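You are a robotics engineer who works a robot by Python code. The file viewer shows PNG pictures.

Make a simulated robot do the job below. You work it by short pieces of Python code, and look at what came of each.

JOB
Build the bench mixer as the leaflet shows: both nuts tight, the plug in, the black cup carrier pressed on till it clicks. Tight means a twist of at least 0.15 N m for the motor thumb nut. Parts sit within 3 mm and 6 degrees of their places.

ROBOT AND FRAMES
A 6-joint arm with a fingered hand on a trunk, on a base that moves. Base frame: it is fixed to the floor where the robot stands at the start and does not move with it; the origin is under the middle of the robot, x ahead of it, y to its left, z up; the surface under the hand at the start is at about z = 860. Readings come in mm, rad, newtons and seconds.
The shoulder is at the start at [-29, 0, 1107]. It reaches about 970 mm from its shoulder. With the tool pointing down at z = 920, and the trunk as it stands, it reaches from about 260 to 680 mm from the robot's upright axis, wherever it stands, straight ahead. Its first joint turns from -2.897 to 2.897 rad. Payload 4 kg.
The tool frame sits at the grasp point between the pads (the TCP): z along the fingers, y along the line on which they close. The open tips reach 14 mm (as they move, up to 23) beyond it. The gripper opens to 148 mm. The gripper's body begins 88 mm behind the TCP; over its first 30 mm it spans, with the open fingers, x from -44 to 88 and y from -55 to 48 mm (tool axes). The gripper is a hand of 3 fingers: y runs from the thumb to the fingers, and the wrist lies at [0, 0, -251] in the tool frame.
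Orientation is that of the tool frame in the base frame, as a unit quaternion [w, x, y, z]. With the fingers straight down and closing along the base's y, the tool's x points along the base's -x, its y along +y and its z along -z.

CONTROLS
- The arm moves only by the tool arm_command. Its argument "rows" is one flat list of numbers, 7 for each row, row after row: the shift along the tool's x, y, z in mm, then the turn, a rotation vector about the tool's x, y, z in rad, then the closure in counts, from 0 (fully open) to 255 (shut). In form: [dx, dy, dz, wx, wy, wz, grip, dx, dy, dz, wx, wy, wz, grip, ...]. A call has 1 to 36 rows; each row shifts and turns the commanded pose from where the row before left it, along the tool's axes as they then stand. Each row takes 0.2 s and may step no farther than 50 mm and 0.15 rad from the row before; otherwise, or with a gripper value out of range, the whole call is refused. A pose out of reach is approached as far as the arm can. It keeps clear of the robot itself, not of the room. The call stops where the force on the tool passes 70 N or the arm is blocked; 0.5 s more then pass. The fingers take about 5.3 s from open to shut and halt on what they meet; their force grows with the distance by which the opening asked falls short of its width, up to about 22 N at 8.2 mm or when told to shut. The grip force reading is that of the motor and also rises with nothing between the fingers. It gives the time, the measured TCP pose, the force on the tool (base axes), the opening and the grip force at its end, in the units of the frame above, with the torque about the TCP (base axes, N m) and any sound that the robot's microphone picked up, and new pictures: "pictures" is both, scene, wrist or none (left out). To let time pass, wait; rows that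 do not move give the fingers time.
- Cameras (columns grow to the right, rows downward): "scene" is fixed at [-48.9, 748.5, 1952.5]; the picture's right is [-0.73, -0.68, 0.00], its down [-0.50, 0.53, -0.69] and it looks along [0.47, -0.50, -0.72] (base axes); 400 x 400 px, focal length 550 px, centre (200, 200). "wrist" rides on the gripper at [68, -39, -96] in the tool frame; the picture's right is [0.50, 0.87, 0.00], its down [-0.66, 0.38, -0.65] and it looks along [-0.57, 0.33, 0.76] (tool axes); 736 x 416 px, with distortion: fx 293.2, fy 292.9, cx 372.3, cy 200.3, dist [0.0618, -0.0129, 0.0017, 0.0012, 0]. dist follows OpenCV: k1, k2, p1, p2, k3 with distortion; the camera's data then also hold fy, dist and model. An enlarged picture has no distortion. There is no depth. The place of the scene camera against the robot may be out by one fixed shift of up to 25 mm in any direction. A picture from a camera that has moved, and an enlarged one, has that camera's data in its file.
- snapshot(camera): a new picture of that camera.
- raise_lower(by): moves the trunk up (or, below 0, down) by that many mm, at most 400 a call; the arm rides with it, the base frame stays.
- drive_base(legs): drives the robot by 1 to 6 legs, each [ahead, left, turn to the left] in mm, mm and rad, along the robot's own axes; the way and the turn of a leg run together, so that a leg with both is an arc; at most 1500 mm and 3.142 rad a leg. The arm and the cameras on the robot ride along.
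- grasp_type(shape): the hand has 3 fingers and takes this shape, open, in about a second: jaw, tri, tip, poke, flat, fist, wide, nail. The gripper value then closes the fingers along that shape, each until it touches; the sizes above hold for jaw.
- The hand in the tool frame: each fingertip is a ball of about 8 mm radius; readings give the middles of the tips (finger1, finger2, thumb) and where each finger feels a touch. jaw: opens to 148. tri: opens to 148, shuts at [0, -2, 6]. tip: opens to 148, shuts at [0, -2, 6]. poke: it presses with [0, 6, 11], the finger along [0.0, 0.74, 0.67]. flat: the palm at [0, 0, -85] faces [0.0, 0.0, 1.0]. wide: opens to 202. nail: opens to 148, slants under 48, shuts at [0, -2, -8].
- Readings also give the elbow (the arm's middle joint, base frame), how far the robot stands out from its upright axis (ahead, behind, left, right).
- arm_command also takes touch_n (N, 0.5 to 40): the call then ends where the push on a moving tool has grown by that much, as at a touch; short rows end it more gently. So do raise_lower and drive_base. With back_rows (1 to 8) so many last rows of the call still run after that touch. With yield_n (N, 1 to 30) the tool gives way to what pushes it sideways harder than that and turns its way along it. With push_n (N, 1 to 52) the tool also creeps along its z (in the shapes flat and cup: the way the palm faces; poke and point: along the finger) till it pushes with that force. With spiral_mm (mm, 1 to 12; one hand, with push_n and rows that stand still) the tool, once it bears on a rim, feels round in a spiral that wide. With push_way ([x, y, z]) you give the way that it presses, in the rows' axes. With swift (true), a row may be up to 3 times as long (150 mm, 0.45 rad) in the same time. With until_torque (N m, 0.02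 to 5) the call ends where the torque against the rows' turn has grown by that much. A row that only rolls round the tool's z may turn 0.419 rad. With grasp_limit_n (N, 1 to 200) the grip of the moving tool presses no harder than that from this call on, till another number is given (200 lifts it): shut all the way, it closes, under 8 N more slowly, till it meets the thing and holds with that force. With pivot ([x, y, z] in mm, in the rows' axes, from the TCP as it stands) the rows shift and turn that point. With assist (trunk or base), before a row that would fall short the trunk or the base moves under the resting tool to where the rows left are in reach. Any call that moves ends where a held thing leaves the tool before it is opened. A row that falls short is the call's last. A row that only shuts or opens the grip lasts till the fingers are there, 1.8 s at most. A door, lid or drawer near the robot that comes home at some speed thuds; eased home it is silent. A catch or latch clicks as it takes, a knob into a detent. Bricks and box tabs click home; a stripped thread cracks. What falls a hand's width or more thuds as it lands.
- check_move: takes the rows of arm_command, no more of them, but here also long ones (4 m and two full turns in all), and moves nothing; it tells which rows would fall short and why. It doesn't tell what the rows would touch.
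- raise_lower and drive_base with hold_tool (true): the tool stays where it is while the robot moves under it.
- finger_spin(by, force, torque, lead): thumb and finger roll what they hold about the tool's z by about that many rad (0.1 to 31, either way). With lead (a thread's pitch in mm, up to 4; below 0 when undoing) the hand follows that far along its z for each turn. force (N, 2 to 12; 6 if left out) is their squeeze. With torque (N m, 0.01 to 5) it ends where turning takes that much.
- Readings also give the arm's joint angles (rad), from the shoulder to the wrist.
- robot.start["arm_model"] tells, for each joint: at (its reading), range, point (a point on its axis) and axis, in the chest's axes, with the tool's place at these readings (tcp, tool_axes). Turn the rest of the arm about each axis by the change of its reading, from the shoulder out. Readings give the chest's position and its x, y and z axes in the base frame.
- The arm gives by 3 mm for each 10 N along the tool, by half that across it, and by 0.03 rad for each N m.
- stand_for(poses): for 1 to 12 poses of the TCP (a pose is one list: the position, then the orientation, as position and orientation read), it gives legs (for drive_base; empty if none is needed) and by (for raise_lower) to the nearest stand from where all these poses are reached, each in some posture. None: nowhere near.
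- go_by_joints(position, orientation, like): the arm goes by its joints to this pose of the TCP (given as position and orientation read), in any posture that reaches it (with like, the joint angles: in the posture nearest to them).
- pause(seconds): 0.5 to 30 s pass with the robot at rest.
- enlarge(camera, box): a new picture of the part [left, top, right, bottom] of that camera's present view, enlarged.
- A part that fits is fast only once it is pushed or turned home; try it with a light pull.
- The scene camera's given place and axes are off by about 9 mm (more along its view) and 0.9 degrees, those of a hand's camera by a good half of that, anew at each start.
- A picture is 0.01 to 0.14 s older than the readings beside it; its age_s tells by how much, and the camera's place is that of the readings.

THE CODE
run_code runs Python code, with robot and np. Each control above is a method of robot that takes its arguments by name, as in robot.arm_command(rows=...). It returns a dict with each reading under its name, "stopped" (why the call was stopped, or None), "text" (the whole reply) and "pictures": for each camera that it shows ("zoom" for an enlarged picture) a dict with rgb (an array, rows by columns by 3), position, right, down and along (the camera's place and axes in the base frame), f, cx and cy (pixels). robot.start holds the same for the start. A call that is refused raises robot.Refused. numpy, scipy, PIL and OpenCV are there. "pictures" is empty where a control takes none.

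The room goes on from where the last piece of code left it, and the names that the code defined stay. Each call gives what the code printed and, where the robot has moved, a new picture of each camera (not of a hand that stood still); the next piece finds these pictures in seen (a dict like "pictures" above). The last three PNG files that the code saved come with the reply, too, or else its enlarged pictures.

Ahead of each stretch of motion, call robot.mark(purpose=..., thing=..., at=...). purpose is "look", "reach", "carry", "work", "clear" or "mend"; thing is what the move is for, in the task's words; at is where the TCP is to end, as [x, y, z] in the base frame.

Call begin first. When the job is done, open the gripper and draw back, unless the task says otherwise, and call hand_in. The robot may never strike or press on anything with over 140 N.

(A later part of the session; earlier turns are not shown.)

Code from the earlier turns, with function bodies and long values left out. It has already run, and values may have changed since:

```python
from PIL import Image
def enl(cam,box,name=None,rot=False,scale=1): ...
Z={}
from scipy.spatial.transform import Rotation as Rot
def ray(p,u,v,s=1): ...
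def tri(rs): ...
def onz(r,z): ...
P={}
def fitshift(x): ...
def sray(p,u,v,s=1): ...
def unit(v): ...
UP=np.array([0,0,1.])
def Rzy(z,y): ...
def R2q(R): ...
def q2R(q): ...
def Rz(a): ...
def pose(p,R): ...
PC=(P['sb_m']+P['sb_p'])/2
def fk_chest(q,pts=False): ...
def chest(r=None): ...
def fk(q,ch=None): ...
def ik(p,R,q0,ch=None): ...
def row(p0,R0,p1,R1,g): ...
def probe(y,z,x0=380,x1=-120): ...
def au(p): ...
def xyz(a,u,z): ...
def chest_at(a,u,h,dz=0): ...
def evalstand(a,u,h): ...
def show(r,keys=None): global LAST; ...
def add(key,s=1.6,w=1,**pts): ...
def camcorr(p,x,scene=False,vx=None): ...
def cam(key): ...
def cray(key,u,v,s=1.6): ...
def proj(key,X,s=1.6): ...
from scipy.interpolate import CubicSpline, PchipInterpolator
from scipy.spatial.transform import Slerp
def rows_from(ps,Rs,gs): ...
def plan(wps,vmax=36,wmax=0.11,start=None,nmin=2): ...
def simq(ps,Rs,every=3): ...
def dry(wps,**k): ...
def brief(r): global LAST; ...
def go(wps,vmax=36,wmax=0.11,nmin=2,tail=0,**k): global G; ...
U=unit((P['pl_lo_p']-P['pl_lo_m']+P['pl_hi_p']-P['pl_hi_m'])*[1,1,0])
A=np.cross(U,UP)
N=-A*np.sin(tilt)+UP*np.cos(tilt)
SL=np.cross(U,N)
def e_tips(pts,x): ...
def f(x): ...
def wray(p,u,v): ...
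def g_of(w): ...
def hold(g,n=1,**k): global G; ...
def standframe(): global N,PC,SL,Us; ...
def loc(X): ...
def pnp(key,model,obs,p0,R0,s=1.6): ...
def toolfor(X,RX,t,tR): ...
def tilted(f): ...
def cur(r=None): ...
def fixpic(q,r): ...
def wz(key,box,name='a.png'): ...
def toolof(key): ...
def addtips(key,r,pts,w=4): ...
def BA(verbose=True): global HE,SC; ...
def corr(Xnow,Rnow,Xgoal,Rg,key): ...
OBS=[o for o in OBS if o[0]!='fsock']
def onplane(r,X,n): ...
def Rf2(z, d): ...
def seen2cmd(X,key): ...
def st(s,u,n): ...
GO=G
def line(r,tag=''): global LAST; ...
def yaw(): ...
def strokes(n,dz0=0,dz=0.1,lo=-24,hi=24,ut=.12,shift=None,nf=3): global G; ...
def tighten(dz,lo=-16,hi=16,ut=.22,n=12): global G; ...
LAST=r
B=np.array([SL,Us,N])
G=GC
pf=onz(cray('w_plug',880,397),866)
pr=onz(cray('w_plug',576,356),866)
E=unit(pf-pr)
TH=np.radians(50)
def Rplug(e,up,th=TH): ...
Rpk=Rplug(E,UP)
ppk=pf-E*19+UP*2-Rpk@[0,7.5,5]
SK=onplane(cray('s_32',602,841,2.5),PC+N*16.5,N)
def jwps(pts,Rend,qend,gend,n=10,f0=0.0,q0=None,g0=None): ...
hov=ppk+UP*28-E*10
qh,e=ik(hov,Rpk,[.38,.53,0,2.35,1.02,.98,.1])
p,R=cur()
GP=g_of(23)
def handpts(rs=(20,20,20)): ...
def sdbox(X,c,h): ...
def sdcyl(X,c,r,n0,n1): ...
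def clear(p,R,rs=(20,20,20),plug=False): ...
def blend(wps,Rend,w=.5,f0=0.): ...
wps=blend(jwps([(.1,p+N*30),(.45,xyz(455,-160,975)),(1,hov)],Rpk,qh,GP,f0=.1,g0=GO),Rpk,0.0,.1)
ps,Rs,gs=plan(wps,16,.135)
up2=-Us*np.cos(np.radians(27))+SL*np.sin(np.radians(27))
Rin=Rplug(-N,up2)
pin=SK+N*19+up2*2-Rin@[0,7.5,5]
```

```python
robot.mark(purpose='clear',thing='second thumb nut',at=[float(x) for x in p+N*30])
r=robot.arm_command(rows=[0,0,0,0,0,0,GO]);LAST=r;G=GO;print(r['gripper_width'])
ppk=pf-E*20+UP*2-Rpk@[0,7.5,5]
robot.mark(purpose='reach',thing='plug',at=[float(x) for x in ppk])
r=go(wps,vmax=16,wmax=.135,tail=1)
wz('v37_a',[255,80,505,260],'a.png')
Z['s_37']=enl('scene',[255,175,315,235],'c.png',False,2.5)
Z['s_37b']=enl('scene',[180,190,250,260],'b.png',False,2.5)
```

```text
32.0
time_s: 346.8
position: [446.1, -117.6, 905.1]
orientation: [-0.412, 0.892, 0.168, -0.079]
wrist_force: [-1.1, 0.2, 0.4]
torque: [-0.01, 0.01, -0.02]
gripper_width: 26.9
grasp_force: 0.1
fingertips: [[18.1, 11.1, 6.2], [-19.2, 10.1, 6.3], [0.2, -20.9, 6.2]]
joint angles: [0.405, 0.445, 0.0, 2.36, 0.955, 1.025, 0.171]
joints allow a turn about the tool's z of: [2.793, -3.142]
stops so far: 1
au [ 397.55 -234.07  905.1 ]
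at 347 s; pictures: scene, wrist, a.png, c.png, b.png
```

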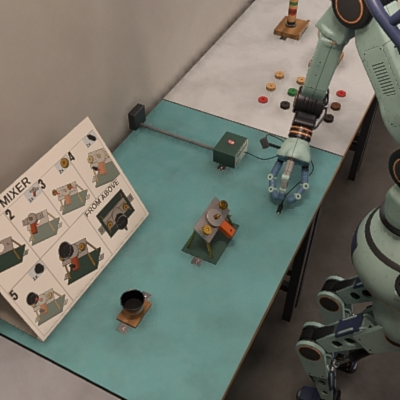

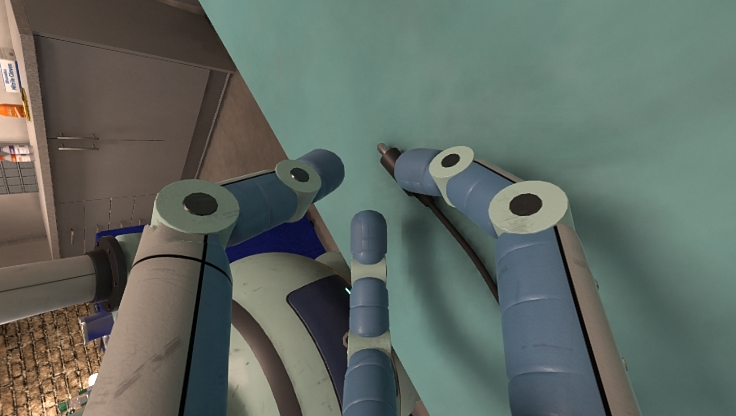

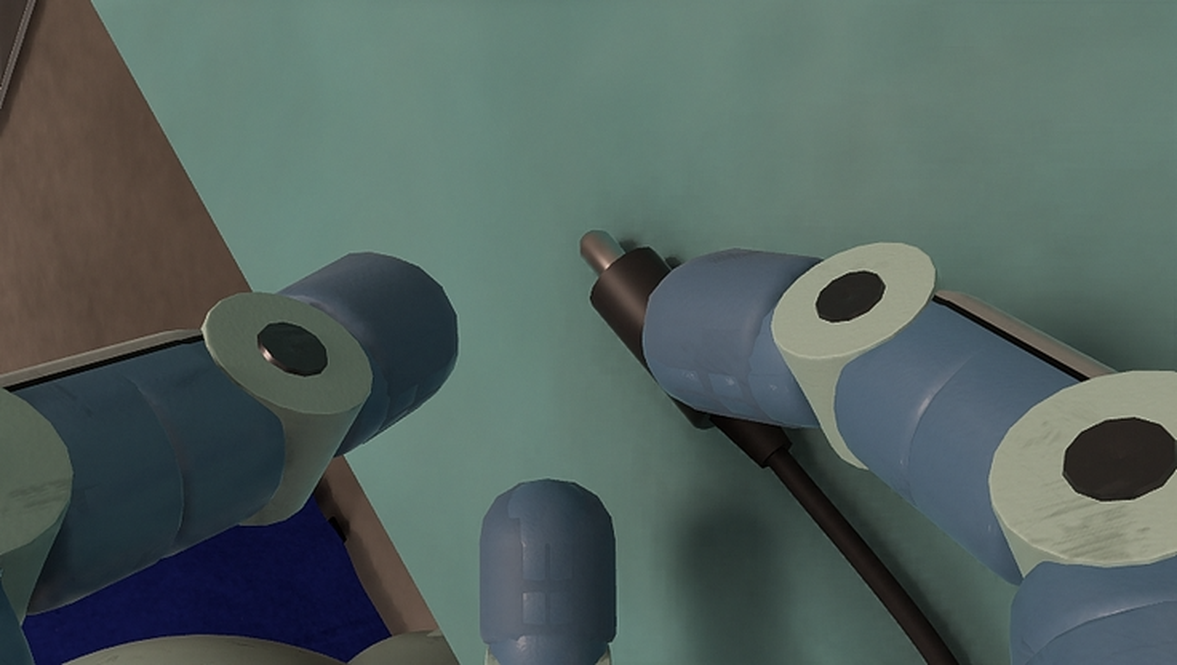

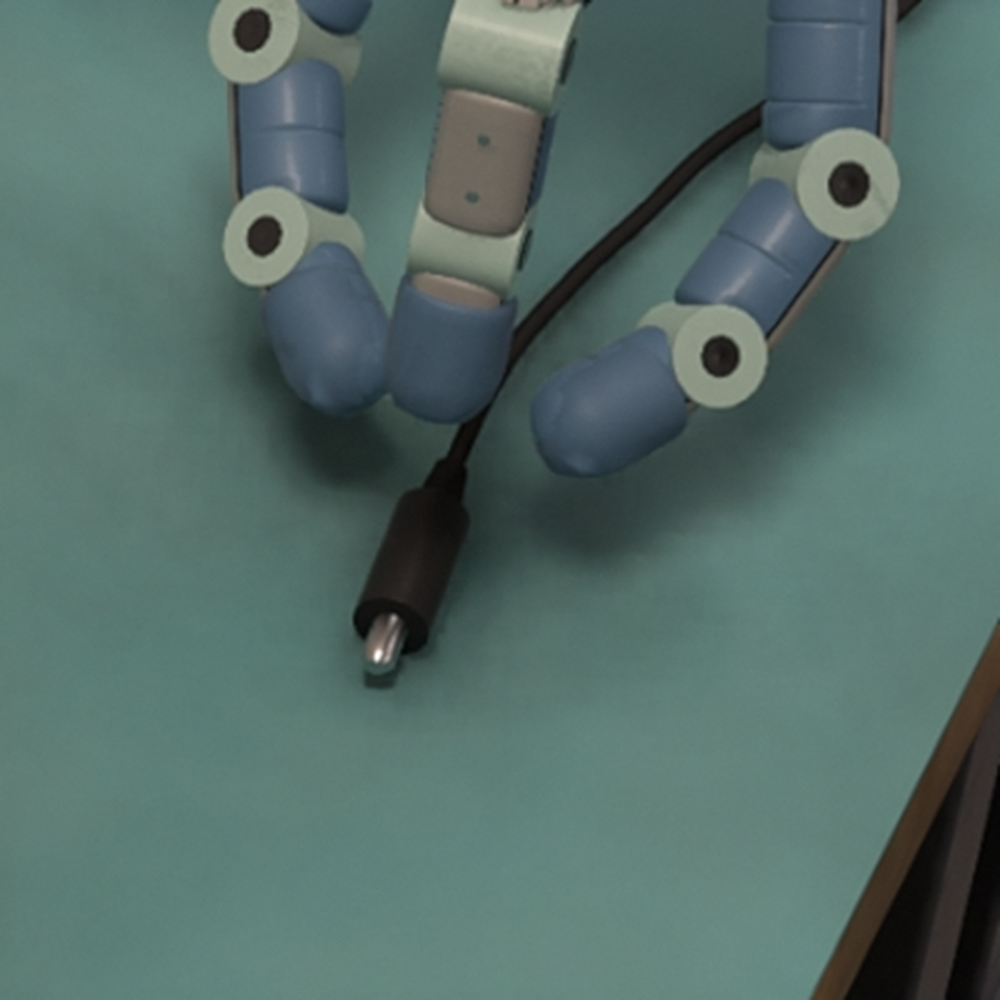

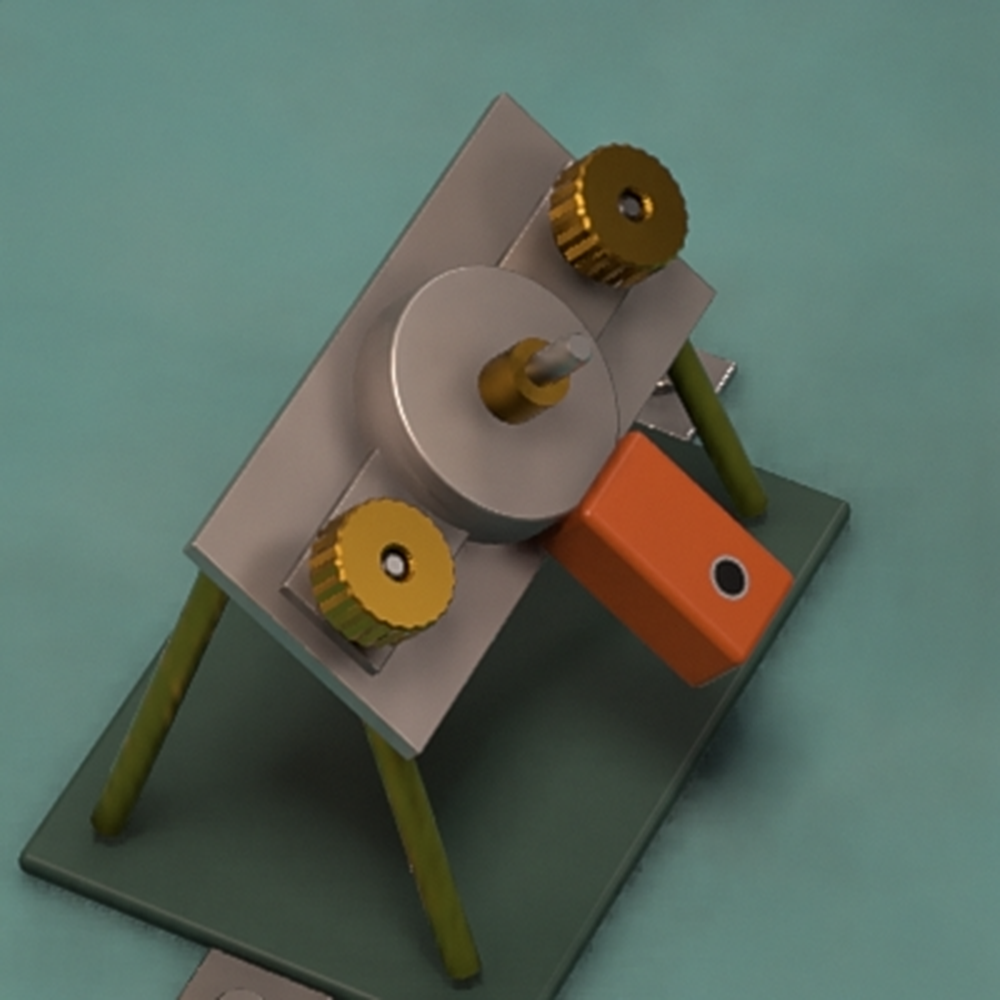

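```python
OBS=[o for o in OBS if o[0] not in('plugtip','plugend')]
add('v37_a',w=2,pb=(596,247),pe=(776,452),pf=(622,275))
add('s_37',s=2.5,w=2,pb=(381,659),pe=(453,469),pf=(391,626))
add('w_plug',w=2,pb=(936,405),pe=(576,356),pf=(880,397))
BA(['pb','pe','pf']);standframe();B=np.array([SL,Us,N])
print(pf,pr,np.linalg.norm(P['pf']-P['pe']),np.linalg.norm(P['pf']-P['pb']))
p,R=toolof('v37_a');print([proj('s_37',p+R@np.array(t),2.5) for t in LAST['fingertips']])
```

```text
pb [434.69 -87.15 866.16] au [ 394.81 -201.67  866.16] sd [0.44 0.45 0.76]
pe [ 450.49 -126.67  866.26] au [ 399.32 -243.99  866.26] sd [0.45 0.46 0.78]
pf [437.24 -93.32 866.22] au [ 395.6  -208.3   866.22] sd [0.44 0.45 0.76]
cost 64.7 HE [ 0.62 -3.16 -0.32] [0.38 0.34 0.23] sd [0.23 0.31 0.48] [0.07 0.06 0.08]
{'v1': [-0.11, 0.05, 0.14, 0.02, 0.03, -0.02], 'v10': [-0.6, -0.16, -0.06, 0.02, 0.02, -0.01], 'v11': [0.19, 0.16, -0.19, -0.01, -0.02, 0.01], 'v12': [-0.31, 0.06, 0.24, 0.04, 0.03, -0.02], 'v13': [0.7, 0.08, 0.12, 0.0, -0.04, -0.02], 'v14': [0.49, 0.27, 0.08, 0.01, -0.02, -0.01], 'v16': [0.38, 0.01, 0.01, 0.01, -0.01, -0.01], 'v2': [-0.26, 0.12, -0.24, 0.03, 0.0, -0.02], 'v20': [-0.15, 0.21, -0.11, -0.02, 0.01, 0.05], 'v28': [-0.26, 0.28, 0.01, 0.01, 0.01, 0.01], 'v3': [0.18, 0.12, 0.02, 0.0, -0.01, 0.01], 'v30': [-0.25, 0.21, -0.22, -0.01, 0.01, 0.02], 'v37': [0.1, -0.29, -0.1, -0.01, -0.01, 0.01], 'v6': [0.24, -0.35, -0.08, -0.09, 0.02, 0.02], 'v7': [0.13, -0.2, 0.07, 0.0, -0.01, -0.01], 'v8': [-0.2, -0.26, -0.05, 0.01, 0.0, 0.0], 'v9': [-0.21, -0.38, 0.43, 0.02, 0.0, 0.05], 'w': [-0.38, 0.37, -0.3, -0.02, -0.01, 0.0]}
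big ('pl_hi_m', 'v20_a', 158.125, 391.25, 1) [2.09 0.11]
PC [509.4   86.   933.87] head 15.412687626697526 tilt 35.56038482997162 [array([ -0.36, -44.64,  15.8 ]), array([-0.24, 44.91, 15.94])]
[437.37 -93.54 866.  ] [ 450.69 -126.95  866.  ] 35.888440056283635 6.674057690954314
[array([352.32, 353.41]), array([583.71, 416.6 ]), array([445.01, 364.58])]
at 347 s; pictures: none, as the robot has not moved
```

```python
E=unit((P['pb']-P['pe'])*[1,1,0]);Rpk=Rplug(E,UP)
pinch=np.r_[(P['pf']-E*20.3)[:2],868]
t=seen2cmd(pinch,'v37_a')-Rpk@[-.4,9.2,6]
r=go([(t+UP*10,Rpk,g_of(17.5))],vmax=6,tail=1)
wz('v38_a',[255,80,505,260],'a.png')
Z['s_38']=enl('scene',[255,175,315,235],'c.png',False,2.5)
p,R=cur();print([ (np.array([E,np.cross(UP,E),UP])@(p+R@np.array(x)-pinch)) for x in LAST['fingertips']])
print(proj('v38_a',P['pb']),proj('v38_a',P['pe']))
```

```text
time_s: 348.0
position: [445.9, -110.7, 889.1]
orientation: [-0.416, 0.889, 0.174, -0.082]
wrist_force: [0.0, 0.3, 0.2]
torque: [-0.01, 0.0, 0.0]
gripper_width: 21.6
grasp_force: 0.0
fingertips: [[15.8, 9.4, 5.6], [-16.3, 9.3, 6.0], [-0.1, -18.5, 5.1]]
joint angles: [0.38, 0.499, 0.0, 2.351, 0.991, 1.004, 0.129]
joints allow a turn about the tool's z of: [2.793, -3.142]
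stops so far: 1
au [ 399.23 -227.38  889.1 ]
[array([ -0.11, -17.  ,   9.87]), array([ 0.07, 15.11,  9.74]), array([17.26, -1.02, 31.66])]
[550.96 295.23] [739.66 532.4 ]
at 348 s; pictures: scene, wrist, a.png, c.png
```

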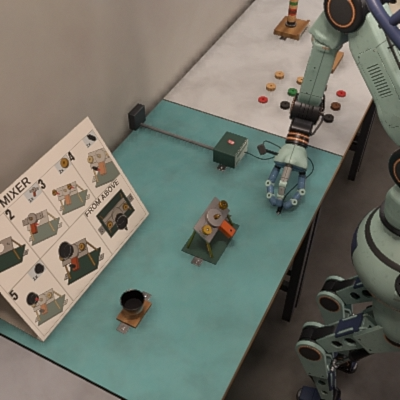

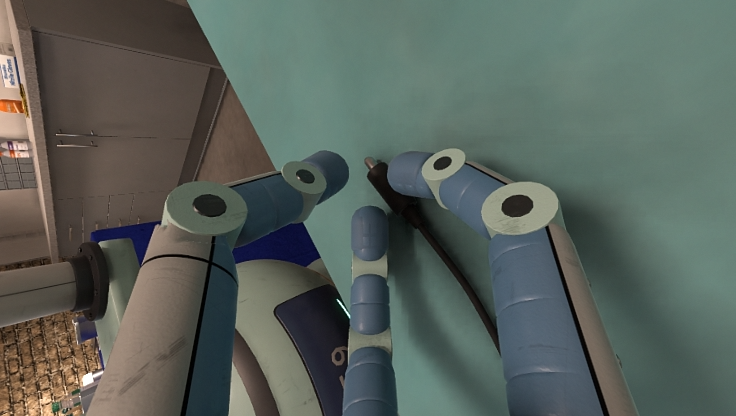

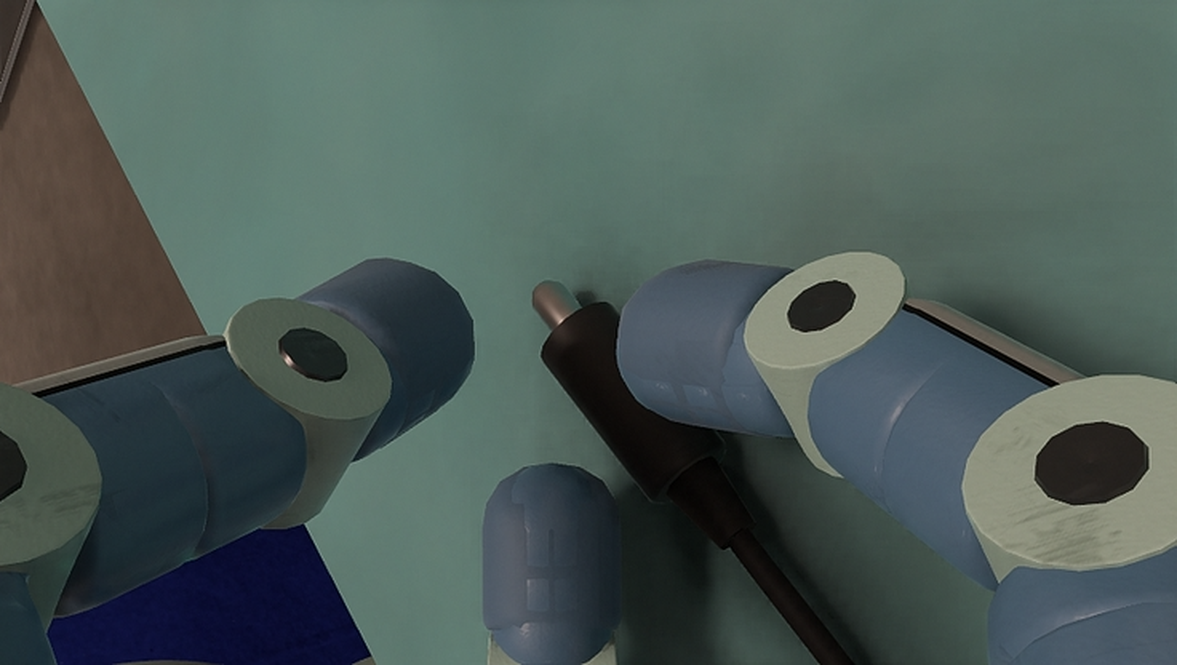

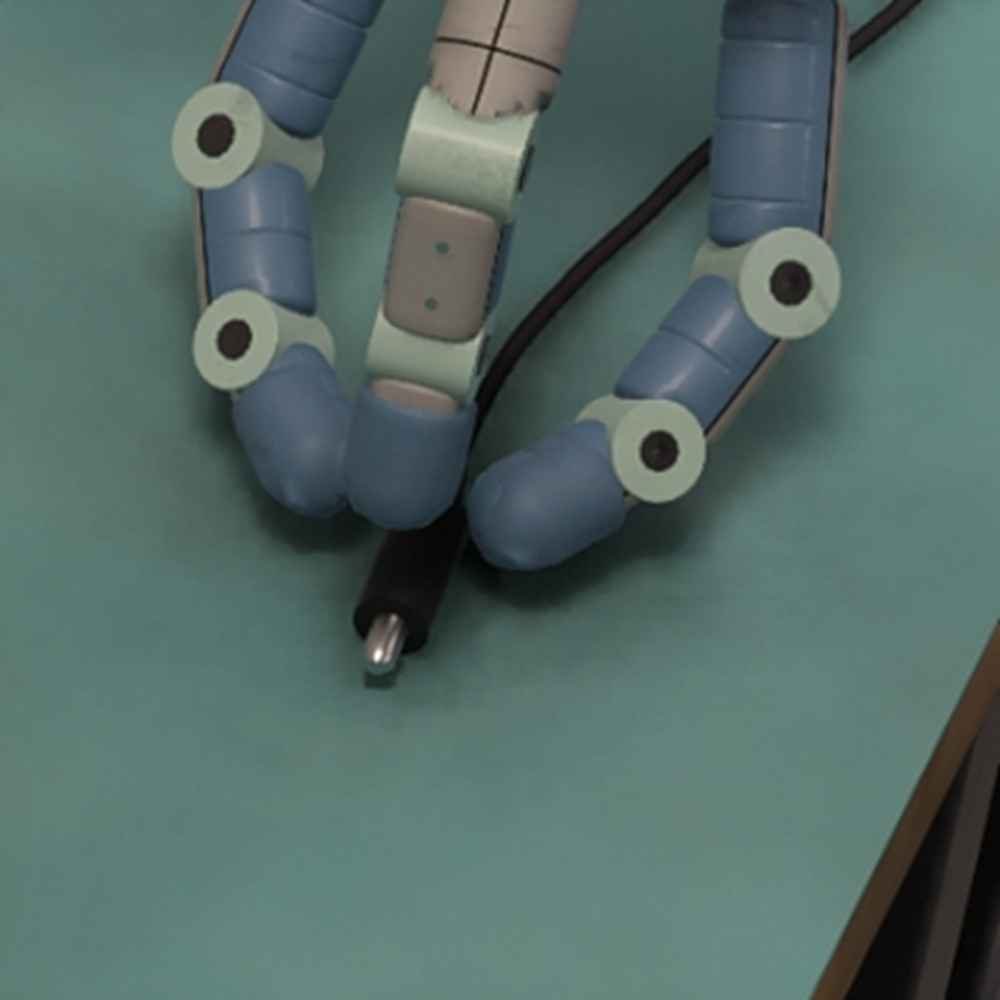

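```python
p,R=cur();Lt=np.cross(UP,E);FB=np.array([E,Lt,UP])
r=go([(p+Lt*.9-UP*3,R,G),(p+Lt*.9-UP*13,R,G)],vmax=2,touch_n=3)
p,R=cur();print([FB@(p+R@np.array(x)-pinch) for x in LAST['fingertips']])
```

```text
time_s: 350.4
position: [445.6, -112.6, 879.7]
orientation: [-0.416, 0.889, 0.174, -0.082]
wrist_force: [0.4, 0.5, 3.5]
torque: [-0.03, 0.04, 0.01]
gripper_width: 20.9
grasp_force: 0.1
fingertips: [[15.8, 7.9, 5.9], [-16.0, 7.2, 6.4], [-0.1, -18.5, 5.1]]
touch: [[18.8, 15.2, 11.1], [-18.2, 15.5, 10.6], -]
joint angles: [0.382, 0.529, 0.0, 2.347, 1.005, 0.988, 0.099]
joints allow a turn about the tool's z of: [2.793, -2.967]
stops so far: 1
stopped in row 9: the force on the tool changed by as much as was asked; the commanded pose now lies on the row's line, as far along as the tool got
au [ 398.42 -229.12  879.7 ]
[array([ -0.39, -16.14,   0.94]), array([ 0.25, 15.66,  1.14]), array([15.81, -0.13, 21.72])]
at 350 s; pictures: scene, wrist
```

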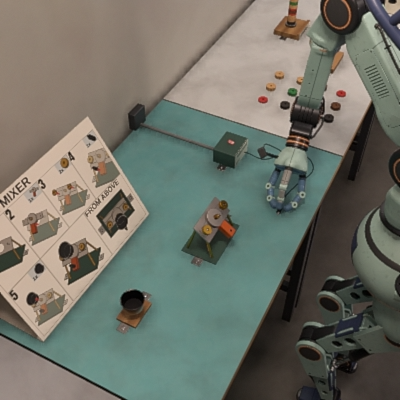

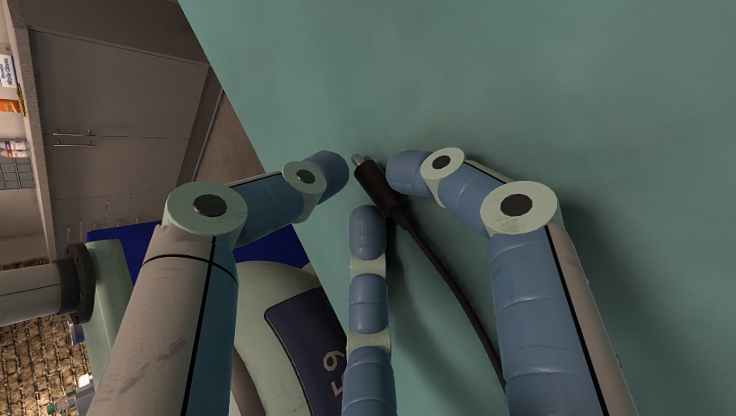

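```python
d=[float(x) for x in R.T@(-UP*.55)]
r=brief(robot.arm_command(rows=d+[0,0,0,g_of(12)]+d+[0,0,0,g_of(6)]+d+[0,0,0,255]+[0,0,0,0,0,0,255]*2,grasp_limit_n=14));G=255
p,R=cur();print([FB@(p+R@np.array(x)-pinch) for x in LAST['fingertips']])
wz('v39_a',[285,120,465,260],'a.png')
Z['s_39']=enl('scene',[255,175,315,235],'c.png',False,2.5)
```

```text
time_s: 352.2
position: [445.3, -110.5, 876.1]
orientation: [-0.416, 0.889, 0.174, -0.082]
wrist_force: [-0.8, -0.8, -0.4]
mean force: [-0.12, -0.36, 0.09]
torque: [-0.02, 0.02, 0.01]
gripper_width: 16.4
grasp_force: 14.4
fingertips: [[11.3, 1.9, 3.6], [-10.9, 3.7, 3.1], [0.6, -5.9, 1.1]]
touch: [[6.2, 2.9, 4.2], [-6.6, 3.8, 4.5], [0.1, -1.5, 4.0]]
joint angles: [0.379, 0.534, 0.0, 2.347, 1.011, 0.984, 0.096]
joints allow a turn about the tool's z of: [2.793, -2.967]
stops so far: 1
au [ 398.7  -227.02  876.1 ]
[array([  3.03, -12.12,   4.43]), array([ 1.38, 10.07,  3.37]), array([ 6.05, -1.4 , 12.02])]
at 352 s; pictures: scene, wrist, a.png, c.png
```

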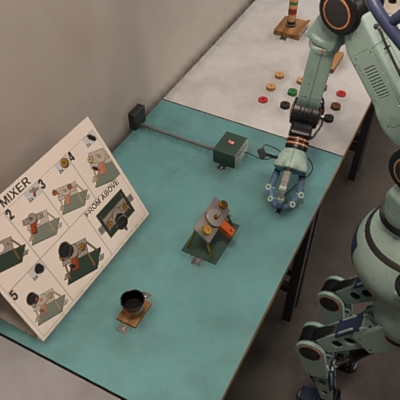

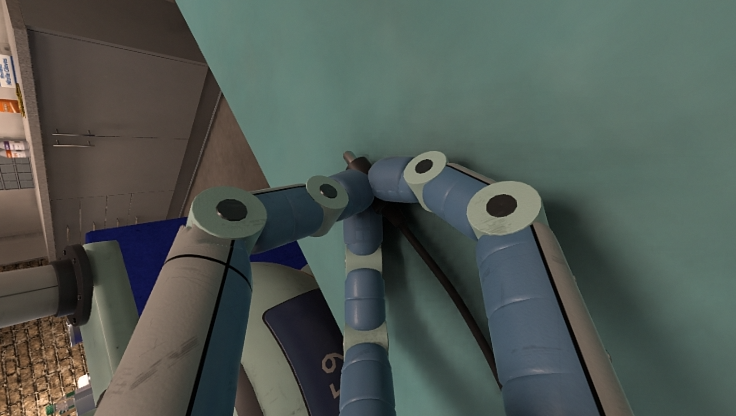

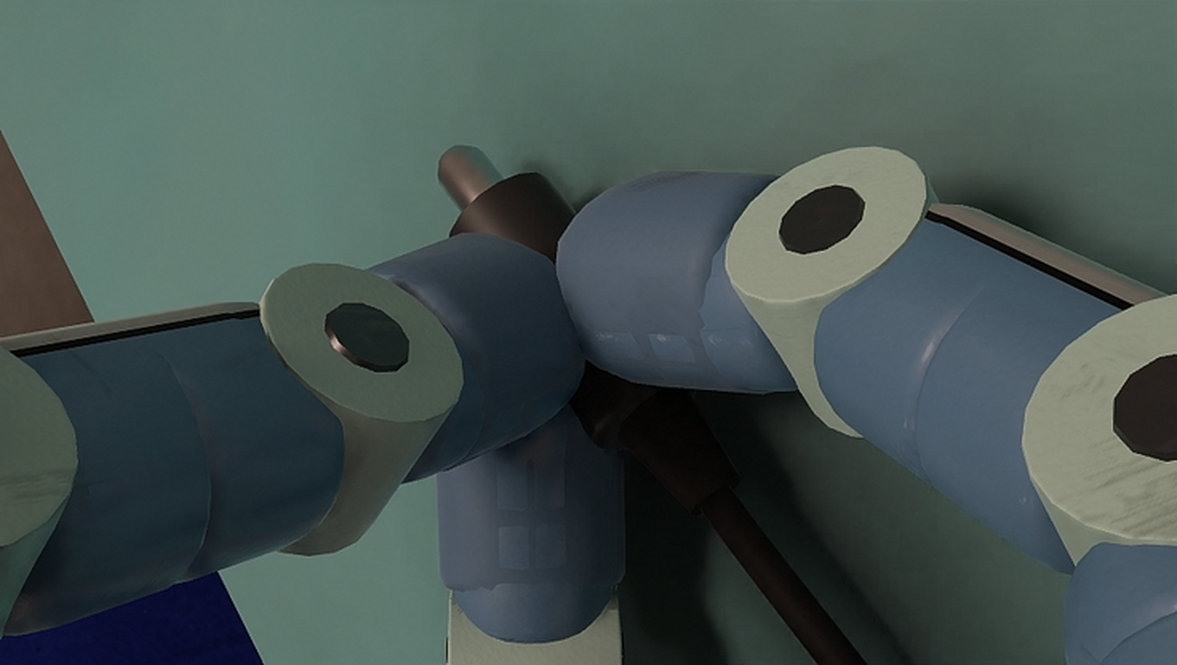

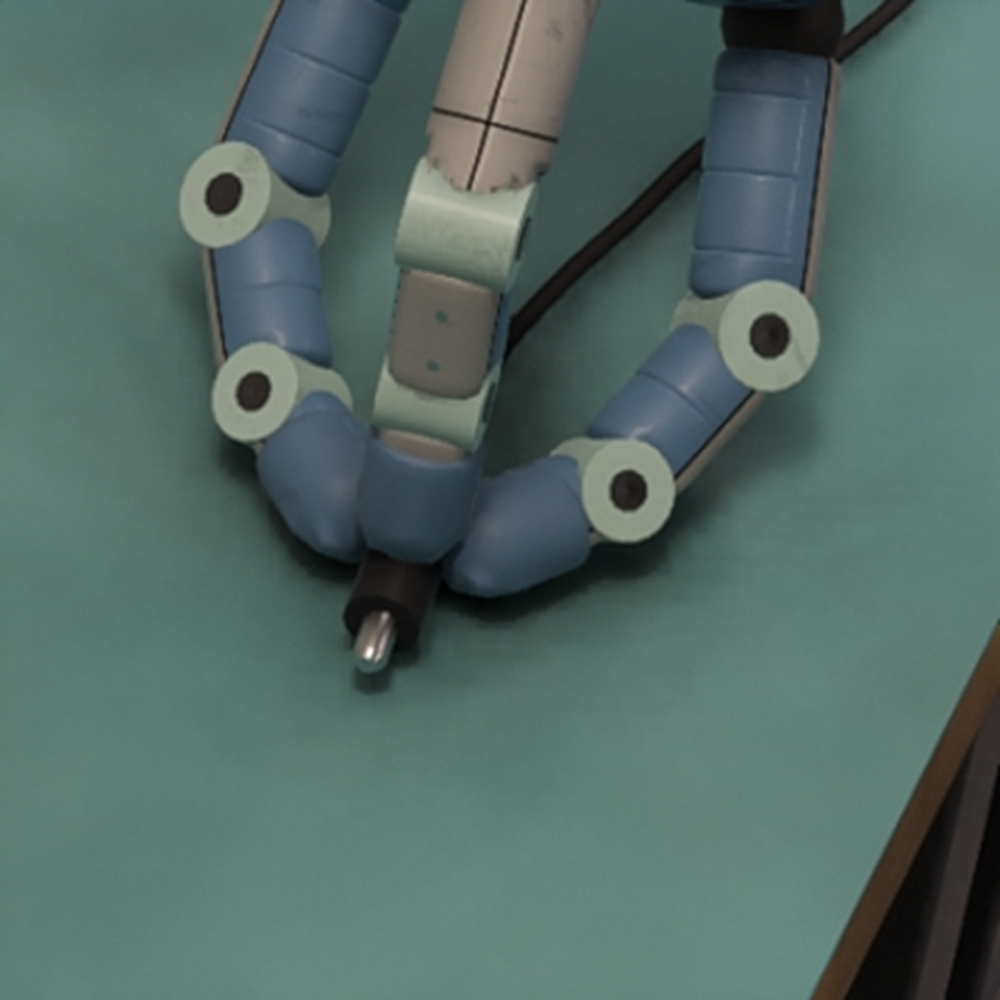

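```python
X,e=tri([cray('v39_a',463,170),cray('s_39',371,656,2.5)]);print(FB@(X-pinch),e,FB@(P['pb']-pinch))
X2,e=tri([cray('v39_a',497,213),cray('s_39',382,623,2.5)]);print(FB@(X2-pinch),e)
p,R=toolof('v39_a')
for uv in ((463,170),(717,498)):
    Y=onplane(cray('v39_a',*uv),p,R[:,0]);print(R.T@(Y-p),FB@(Y-pinch))
print(FB@(onplane(cray('s_39',371,656,2.5),P['pb'],E)-pinch))
```

```text
[29.17 -0.97  0.1 ] [0.22503790257551648, 0.22503790257554135] [26.97  0.08 -1.84]
[22.46 -1.27  0.63] [0.06265924969807743, 0.06265924969810616]
[  0.   -11.35  26.66] [29.1  -0.74  0.12]
[ 0.   16.09 -6.32] [-13.8   -0.96   0.19]
[26.97 -1.51 -2.49]
at 352 s; pictures: none, as the robot has not moved
```

```python
robot.mark(purpose='carry',thing='plug',at=[float(x) for x in pin])
p,R=cur()
r=go([(p+UP*10,R,G),(p+UP*45+U*8+A*3,R,G)],vmax=9)
wz('v40_a',[285,120,465,260],'a.png')
Z['s_40']=enl('scene',[255,170,315,230],'c.png',False,2.5)
```

```text
time_s: 354.0
position: [444.9, -102.9, 921.9]
orientation: [-0.416, 0.889, 0.174, -0.082]
wrist_force: [0.5, 0.1, 0.5]
torque: [0.01, 0.01, 0.03]
gripper_width: 16.4
grasp_force: 13.8
fingertips: [[9.8, 2.5, 3.6], [-10.9, 3.7, 3.1], [0.2, -7.4, 0.5]]
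touch: [[5.9, 3.7, 3.8], [-5.6, 4.0, 3.8], [-0.3, -2.5, 3.4]]
joint angles: [0.363, 0.396, 0.0, 2.368, 0.963, 1.045, 0.213]
joints allow a turn about the tool's z of: [2.793, -3.142]
stops so far: 1
au [ 400.38 -219.6   921.9 ]
at 354 s; pictures: scene, wrist, a.png, c.png
```

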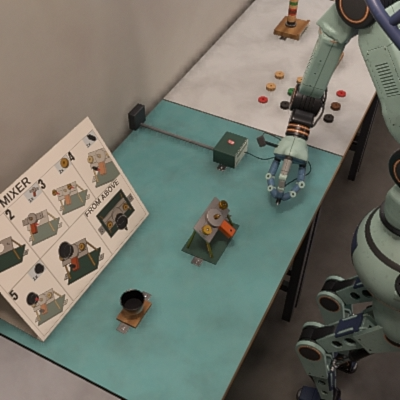

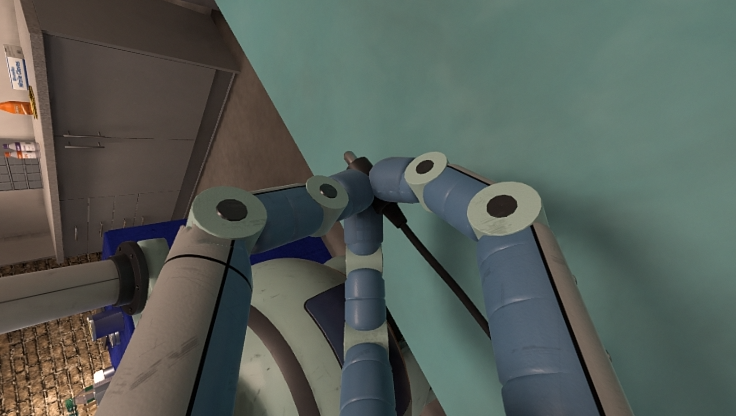

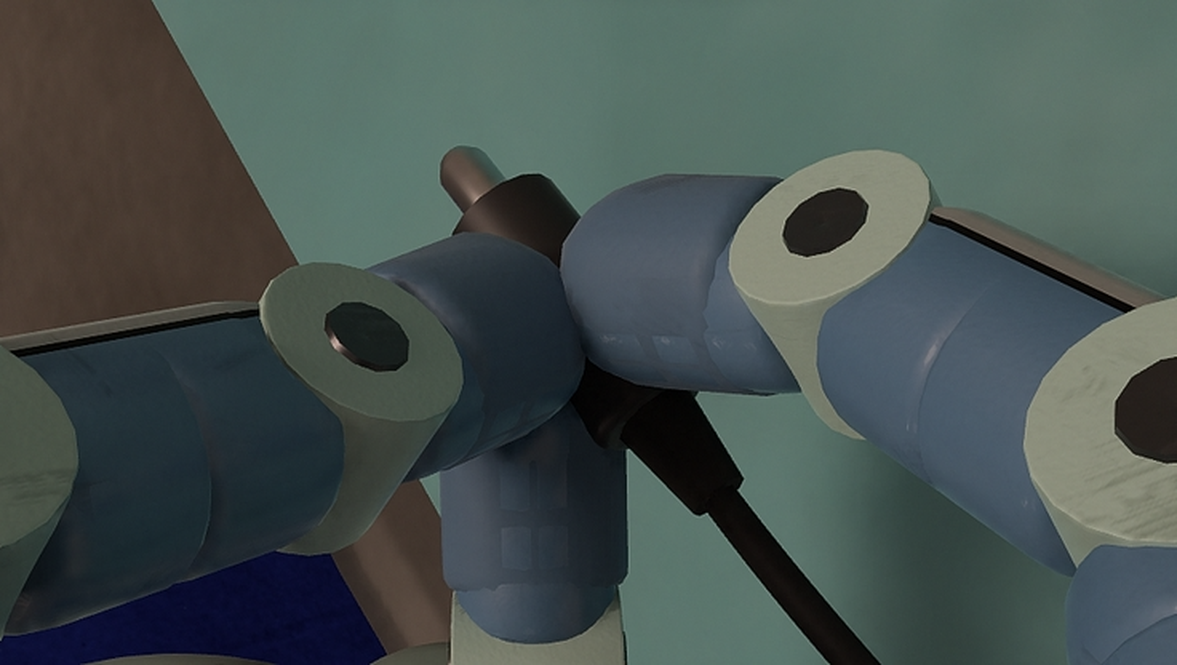

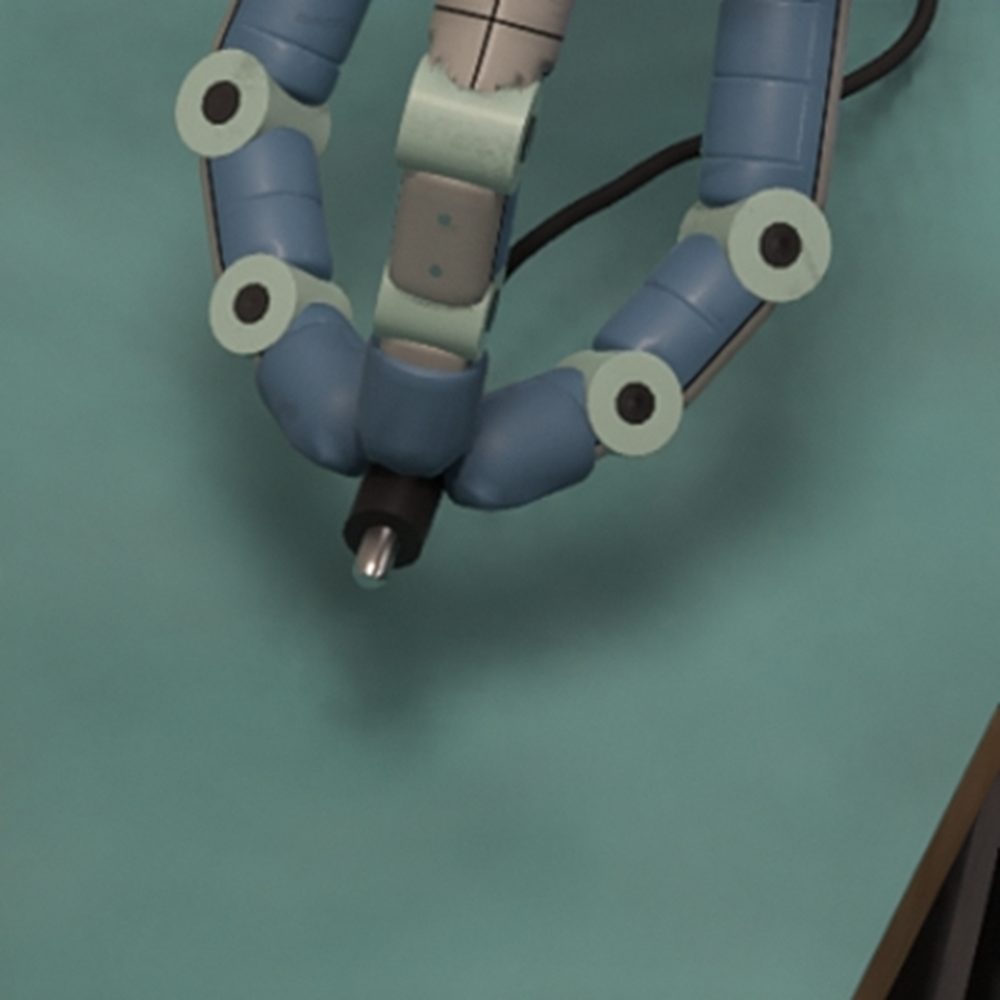

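```python
pb_t=np.array([0,-11.2,26.7]);pe_t=np.array([0,16.3,-6.2])
SK=onplane(cray('s_37b',729.5,578,2.5),PC+N*16.5,N);print(loc(SK))
up2=-Us*np.cos(np.radians(27))+SL*np.sin(np.radians(27));Rin=Rplug(-N,up2)
ppre=SK+N*14-Rin@pb_t
p,R=cur();S=Slerp([0,1],Rot.from_matrix([R,Rin]))
wps=[(xyz(412,-150,955),S(.45).as_matrix(),G),(ppre+N*14-Us*12,S(.9).as_matrix(),G),(ppre,Rin,G)]
dry(wps,vmax=16,wmax=.13)
ps,Rs,gs=plan(wps,16,.13);cl=[clear(a,b,(12,12,7)) for a,b in zip(ps,Rs)];print(cl[::2]);print([loc(a+b@pb_t).round() for a,b in zip(ps,Rs)][::2])
```

```text
[-49.89  -0.46  16.5 ]
21 rows; max 9.648552687876744 0.1287237527607791
0 [ 400. -219.  922.] [0.36 0.4  0.   2.37 0.96 1.05 0.21] 0.0
3 [ 402. -203.  932.] [0.34 0.36 0.   2.41 1.05 1.04 0.45] 0.0
6 [ 406. -179.  945.] [0.29 0.29 0.   2.48 1.18 1.01 0.78] 0.0
9 [ 411. -154.  954.] [0.21 0.22 0.   2.55 1.33 0.95 1.13] 0.0
12 [ 417. -128.  960.] [0.08 0.15 0.   2.59 1.49 0.85 1.51] 0.0
15 [ 424. -101.  964.] [-0.07  0.1   0.    2.6   1.61  0.71  1.94] 0.0
18 [433. -76. 966.] [-0.22  0.07  0.    2.55  1.63  0.56  2.45] 0.0
21 [442. -63. 954.] [-0.29  0.11  0.    2.5   1.62  0.48  2.78] 0.0
would fall short: row 11, 12, 13, 14, 15, 16, 17 (row 11: joint 3 at its end (1 is at the shoulder); short by 9.0 mm and 0.122 rad; another posture of the arm reaches the last pose; with assist the robot looks for a place from which the rows are in reach)
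fingertips at the last pose, as now bent (base frame): [[436.0, 55.0, 948.0], [449.0, 69.0, 959.0], [450.0, 56.0, 952.0]]
[('table', 45.2), ('table', 49.7), ('table', 57.2), ('table', 64.0), ('table', 69.6), ('table', 73.7), ('nm', 64.0), ('nm', 55.6), ('block', 48.7), ('block', 40.7), ('block', 27.7)]
[array([-106., -137.,   50.]), array([-100., -128.,   53.]), array([ -90., -113.,   57.]), array([-80., -98.,  60.]), array([-72., -83.,  60.]), array([-65., -69.,  58.]), array([-59., -54.,  56.]), array([-55., -38.,  53.]), array([-50., -24.,  50.]), array([-47., -11.,  46.]), array([-49.,  -2.,  34.])]
at 354 s; pictures: scene, wrist
```

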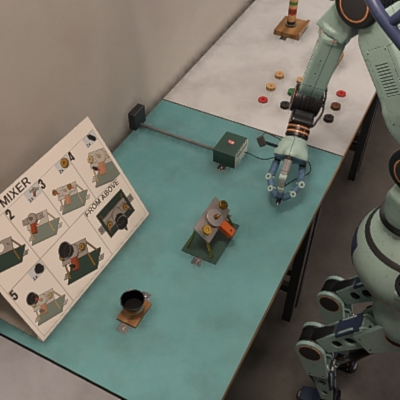

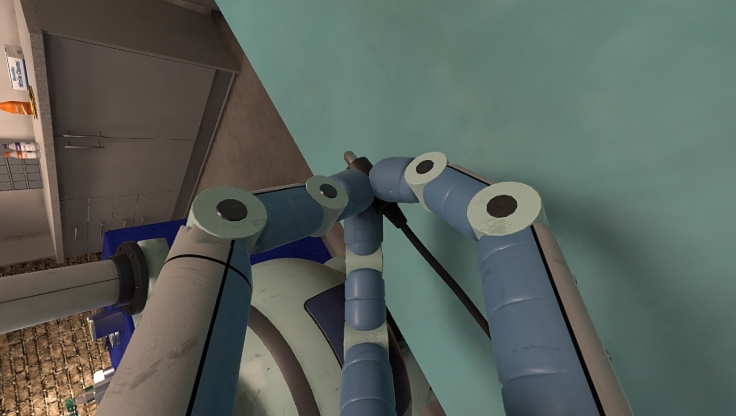

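```python
qe,e=ik(ppre,Rin,[-.29,.11,0,2.5,1.62,.48,2.78])
wps=jwps([(.45,xyz(415,-150,955)),(.87,ppre+N*12-Us*12),(1,ppre)],Rin,qe,G)
dry(wps,vmax=16,wmax=.13)
ps,Rs,gs=plan(wps,16,.13);cl=[clear(a,b,(12,12,7)) for a,b in zip(ps,Rs)];print(min(c[1] for c in cl))
assert 'every row' in robot.check_move(rows=rows_from(ps,Rs,gs))['text'] and min(c[1] for c in cl)>15
r=go(wps,vmax=16,wmax=.13)
wz('v41_a',[255,60,465,260],'a.png')
Z['s_41']=enl('scene',[205,195,260,250],'c.png',False,2.5)
```

```text
21 rows; max 10.662645761354256 0.12991914516536446
0 [ 400. -219.  922.] [0.36 0.4  0.   2.37 0.96 1.05 0.21] 0.0
3 [ 403. -203.  933.] [0.31 0.32 0.   2.41 1.01 1.   0.52] 0.0
6 [ 409. -178.  946.] [0.22 0.22 0.   2.46 1.09 0.92 0.95] 0.0
9 [ 414. -153.  954.] [0.11 0.15 0.   2.5  1.18 0.83 1.38] 0.0
12 [ 421. -124.  959.] [-0.01  0.11  0.    2.52  1.29  0.73  1.8 ] 0.0
15 [429. -94. 963.] [-0.14  0.08  0.    2.52  1.4   0.62  2.21] 0.0
18 [437. -72. 963.] [-0.25  0.08  0.    2.51  1.5   0.53  2.59] 0.0
21 [442. -63. 954.] [-0.29  0.11  0.    2.5   1.62  0.48  2.78] 0.0
every row is in reach
fingertips at the last pose, as now bent (base frame): [[436.0, 56.0, 948.0], [449.0, 69.0, 959.0], [450.0, 56.0, 952.0]]
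24.4
time_s: 358.7
position: [444.2, 58.3, 957.3]
orientation: [0.169, -0.426, 0.845, 0.275]
wrist_force: [0.3, -0.4, 0.2]
torque: [-0.03, 0.0, 0.01]
gripper_width: 10.3
grasp_force: 14.0
fingertips: [[11.1, 0.8, 4.4], [-9.5, 2.4, 4.2], [0.4, -4.8, 1.4]]
touch: [[6.0, 1.7, 7.0], [-5.1, 3.1, 7.8], -]
joint angles: [-0.293, 0.105, 0.0, 2.505, 1.621, 0.478, 2.791]
joints allow a turn about the tool's z of: [0.175, -5.76]
stops so far: 1
au [443.38 -64.24 957.3 ]
at 359 s; pictures: scene, wrist, a.png, c.png
```

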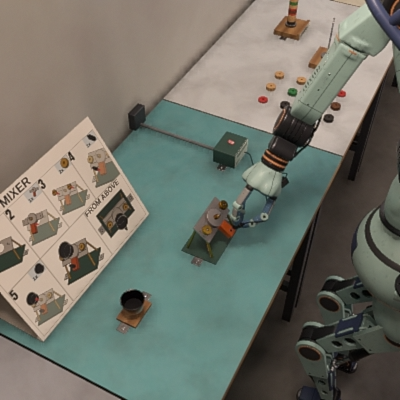

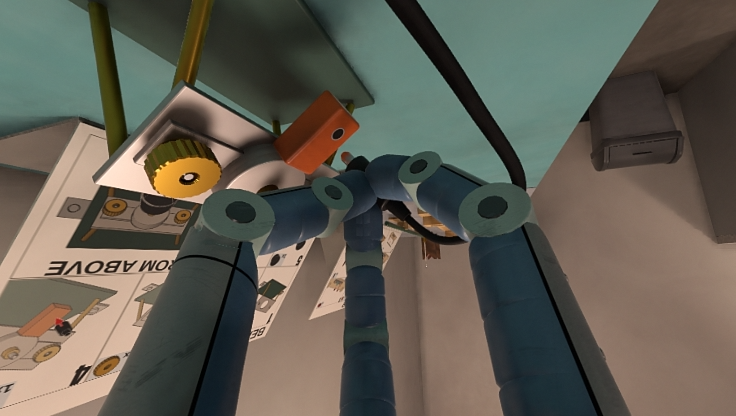

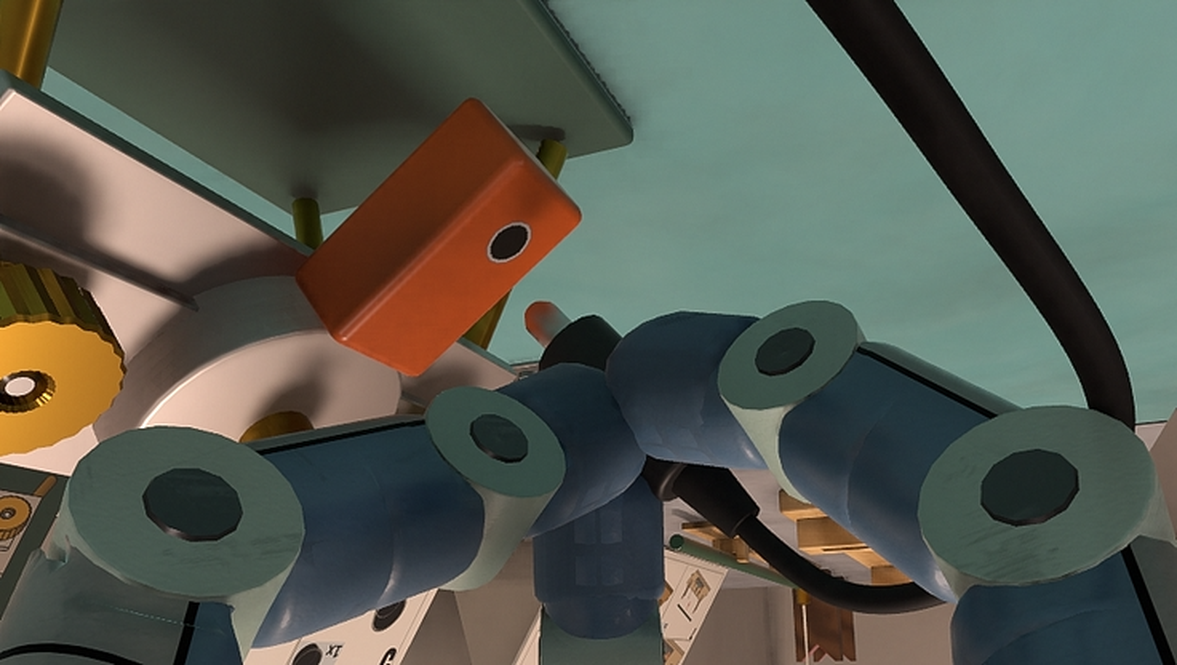

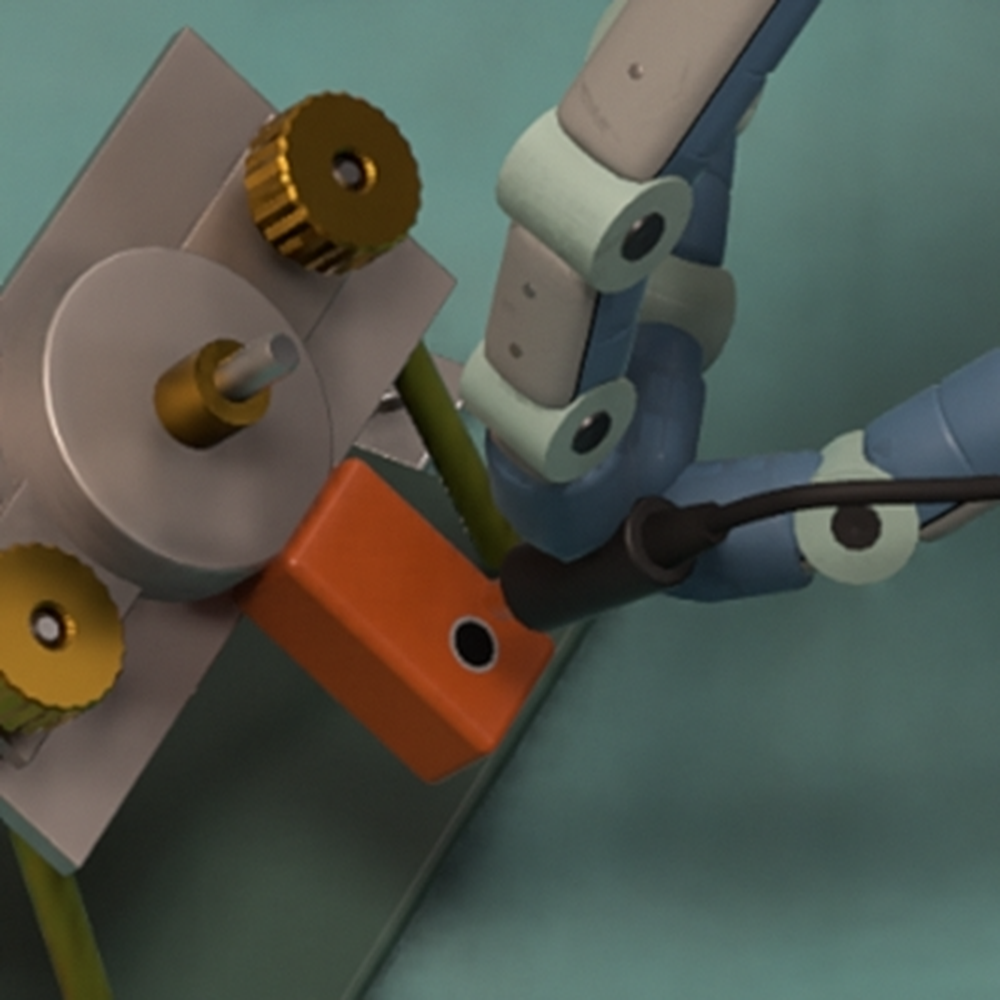

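```python
wz('v41_b',[305,115,425,225],'a.png')
Z['s_41b']=enl('scene',[222,212,252,242],None)
im=Image.fromarray((255*(Z['s_41b']['rgb']/255.)**.65).astype('uint8')).resize((1000,1000),Image.LANCZOS);im.save('c.png')
im=Image.fromarray((255*(Z['v41_b']['rgb']/255.)**.65).astype('uint8')).resize((1178,666),Image.LANCZOS);im.save('a.png')
```

```text
at 359 s; pictures: c.png, a.png
```

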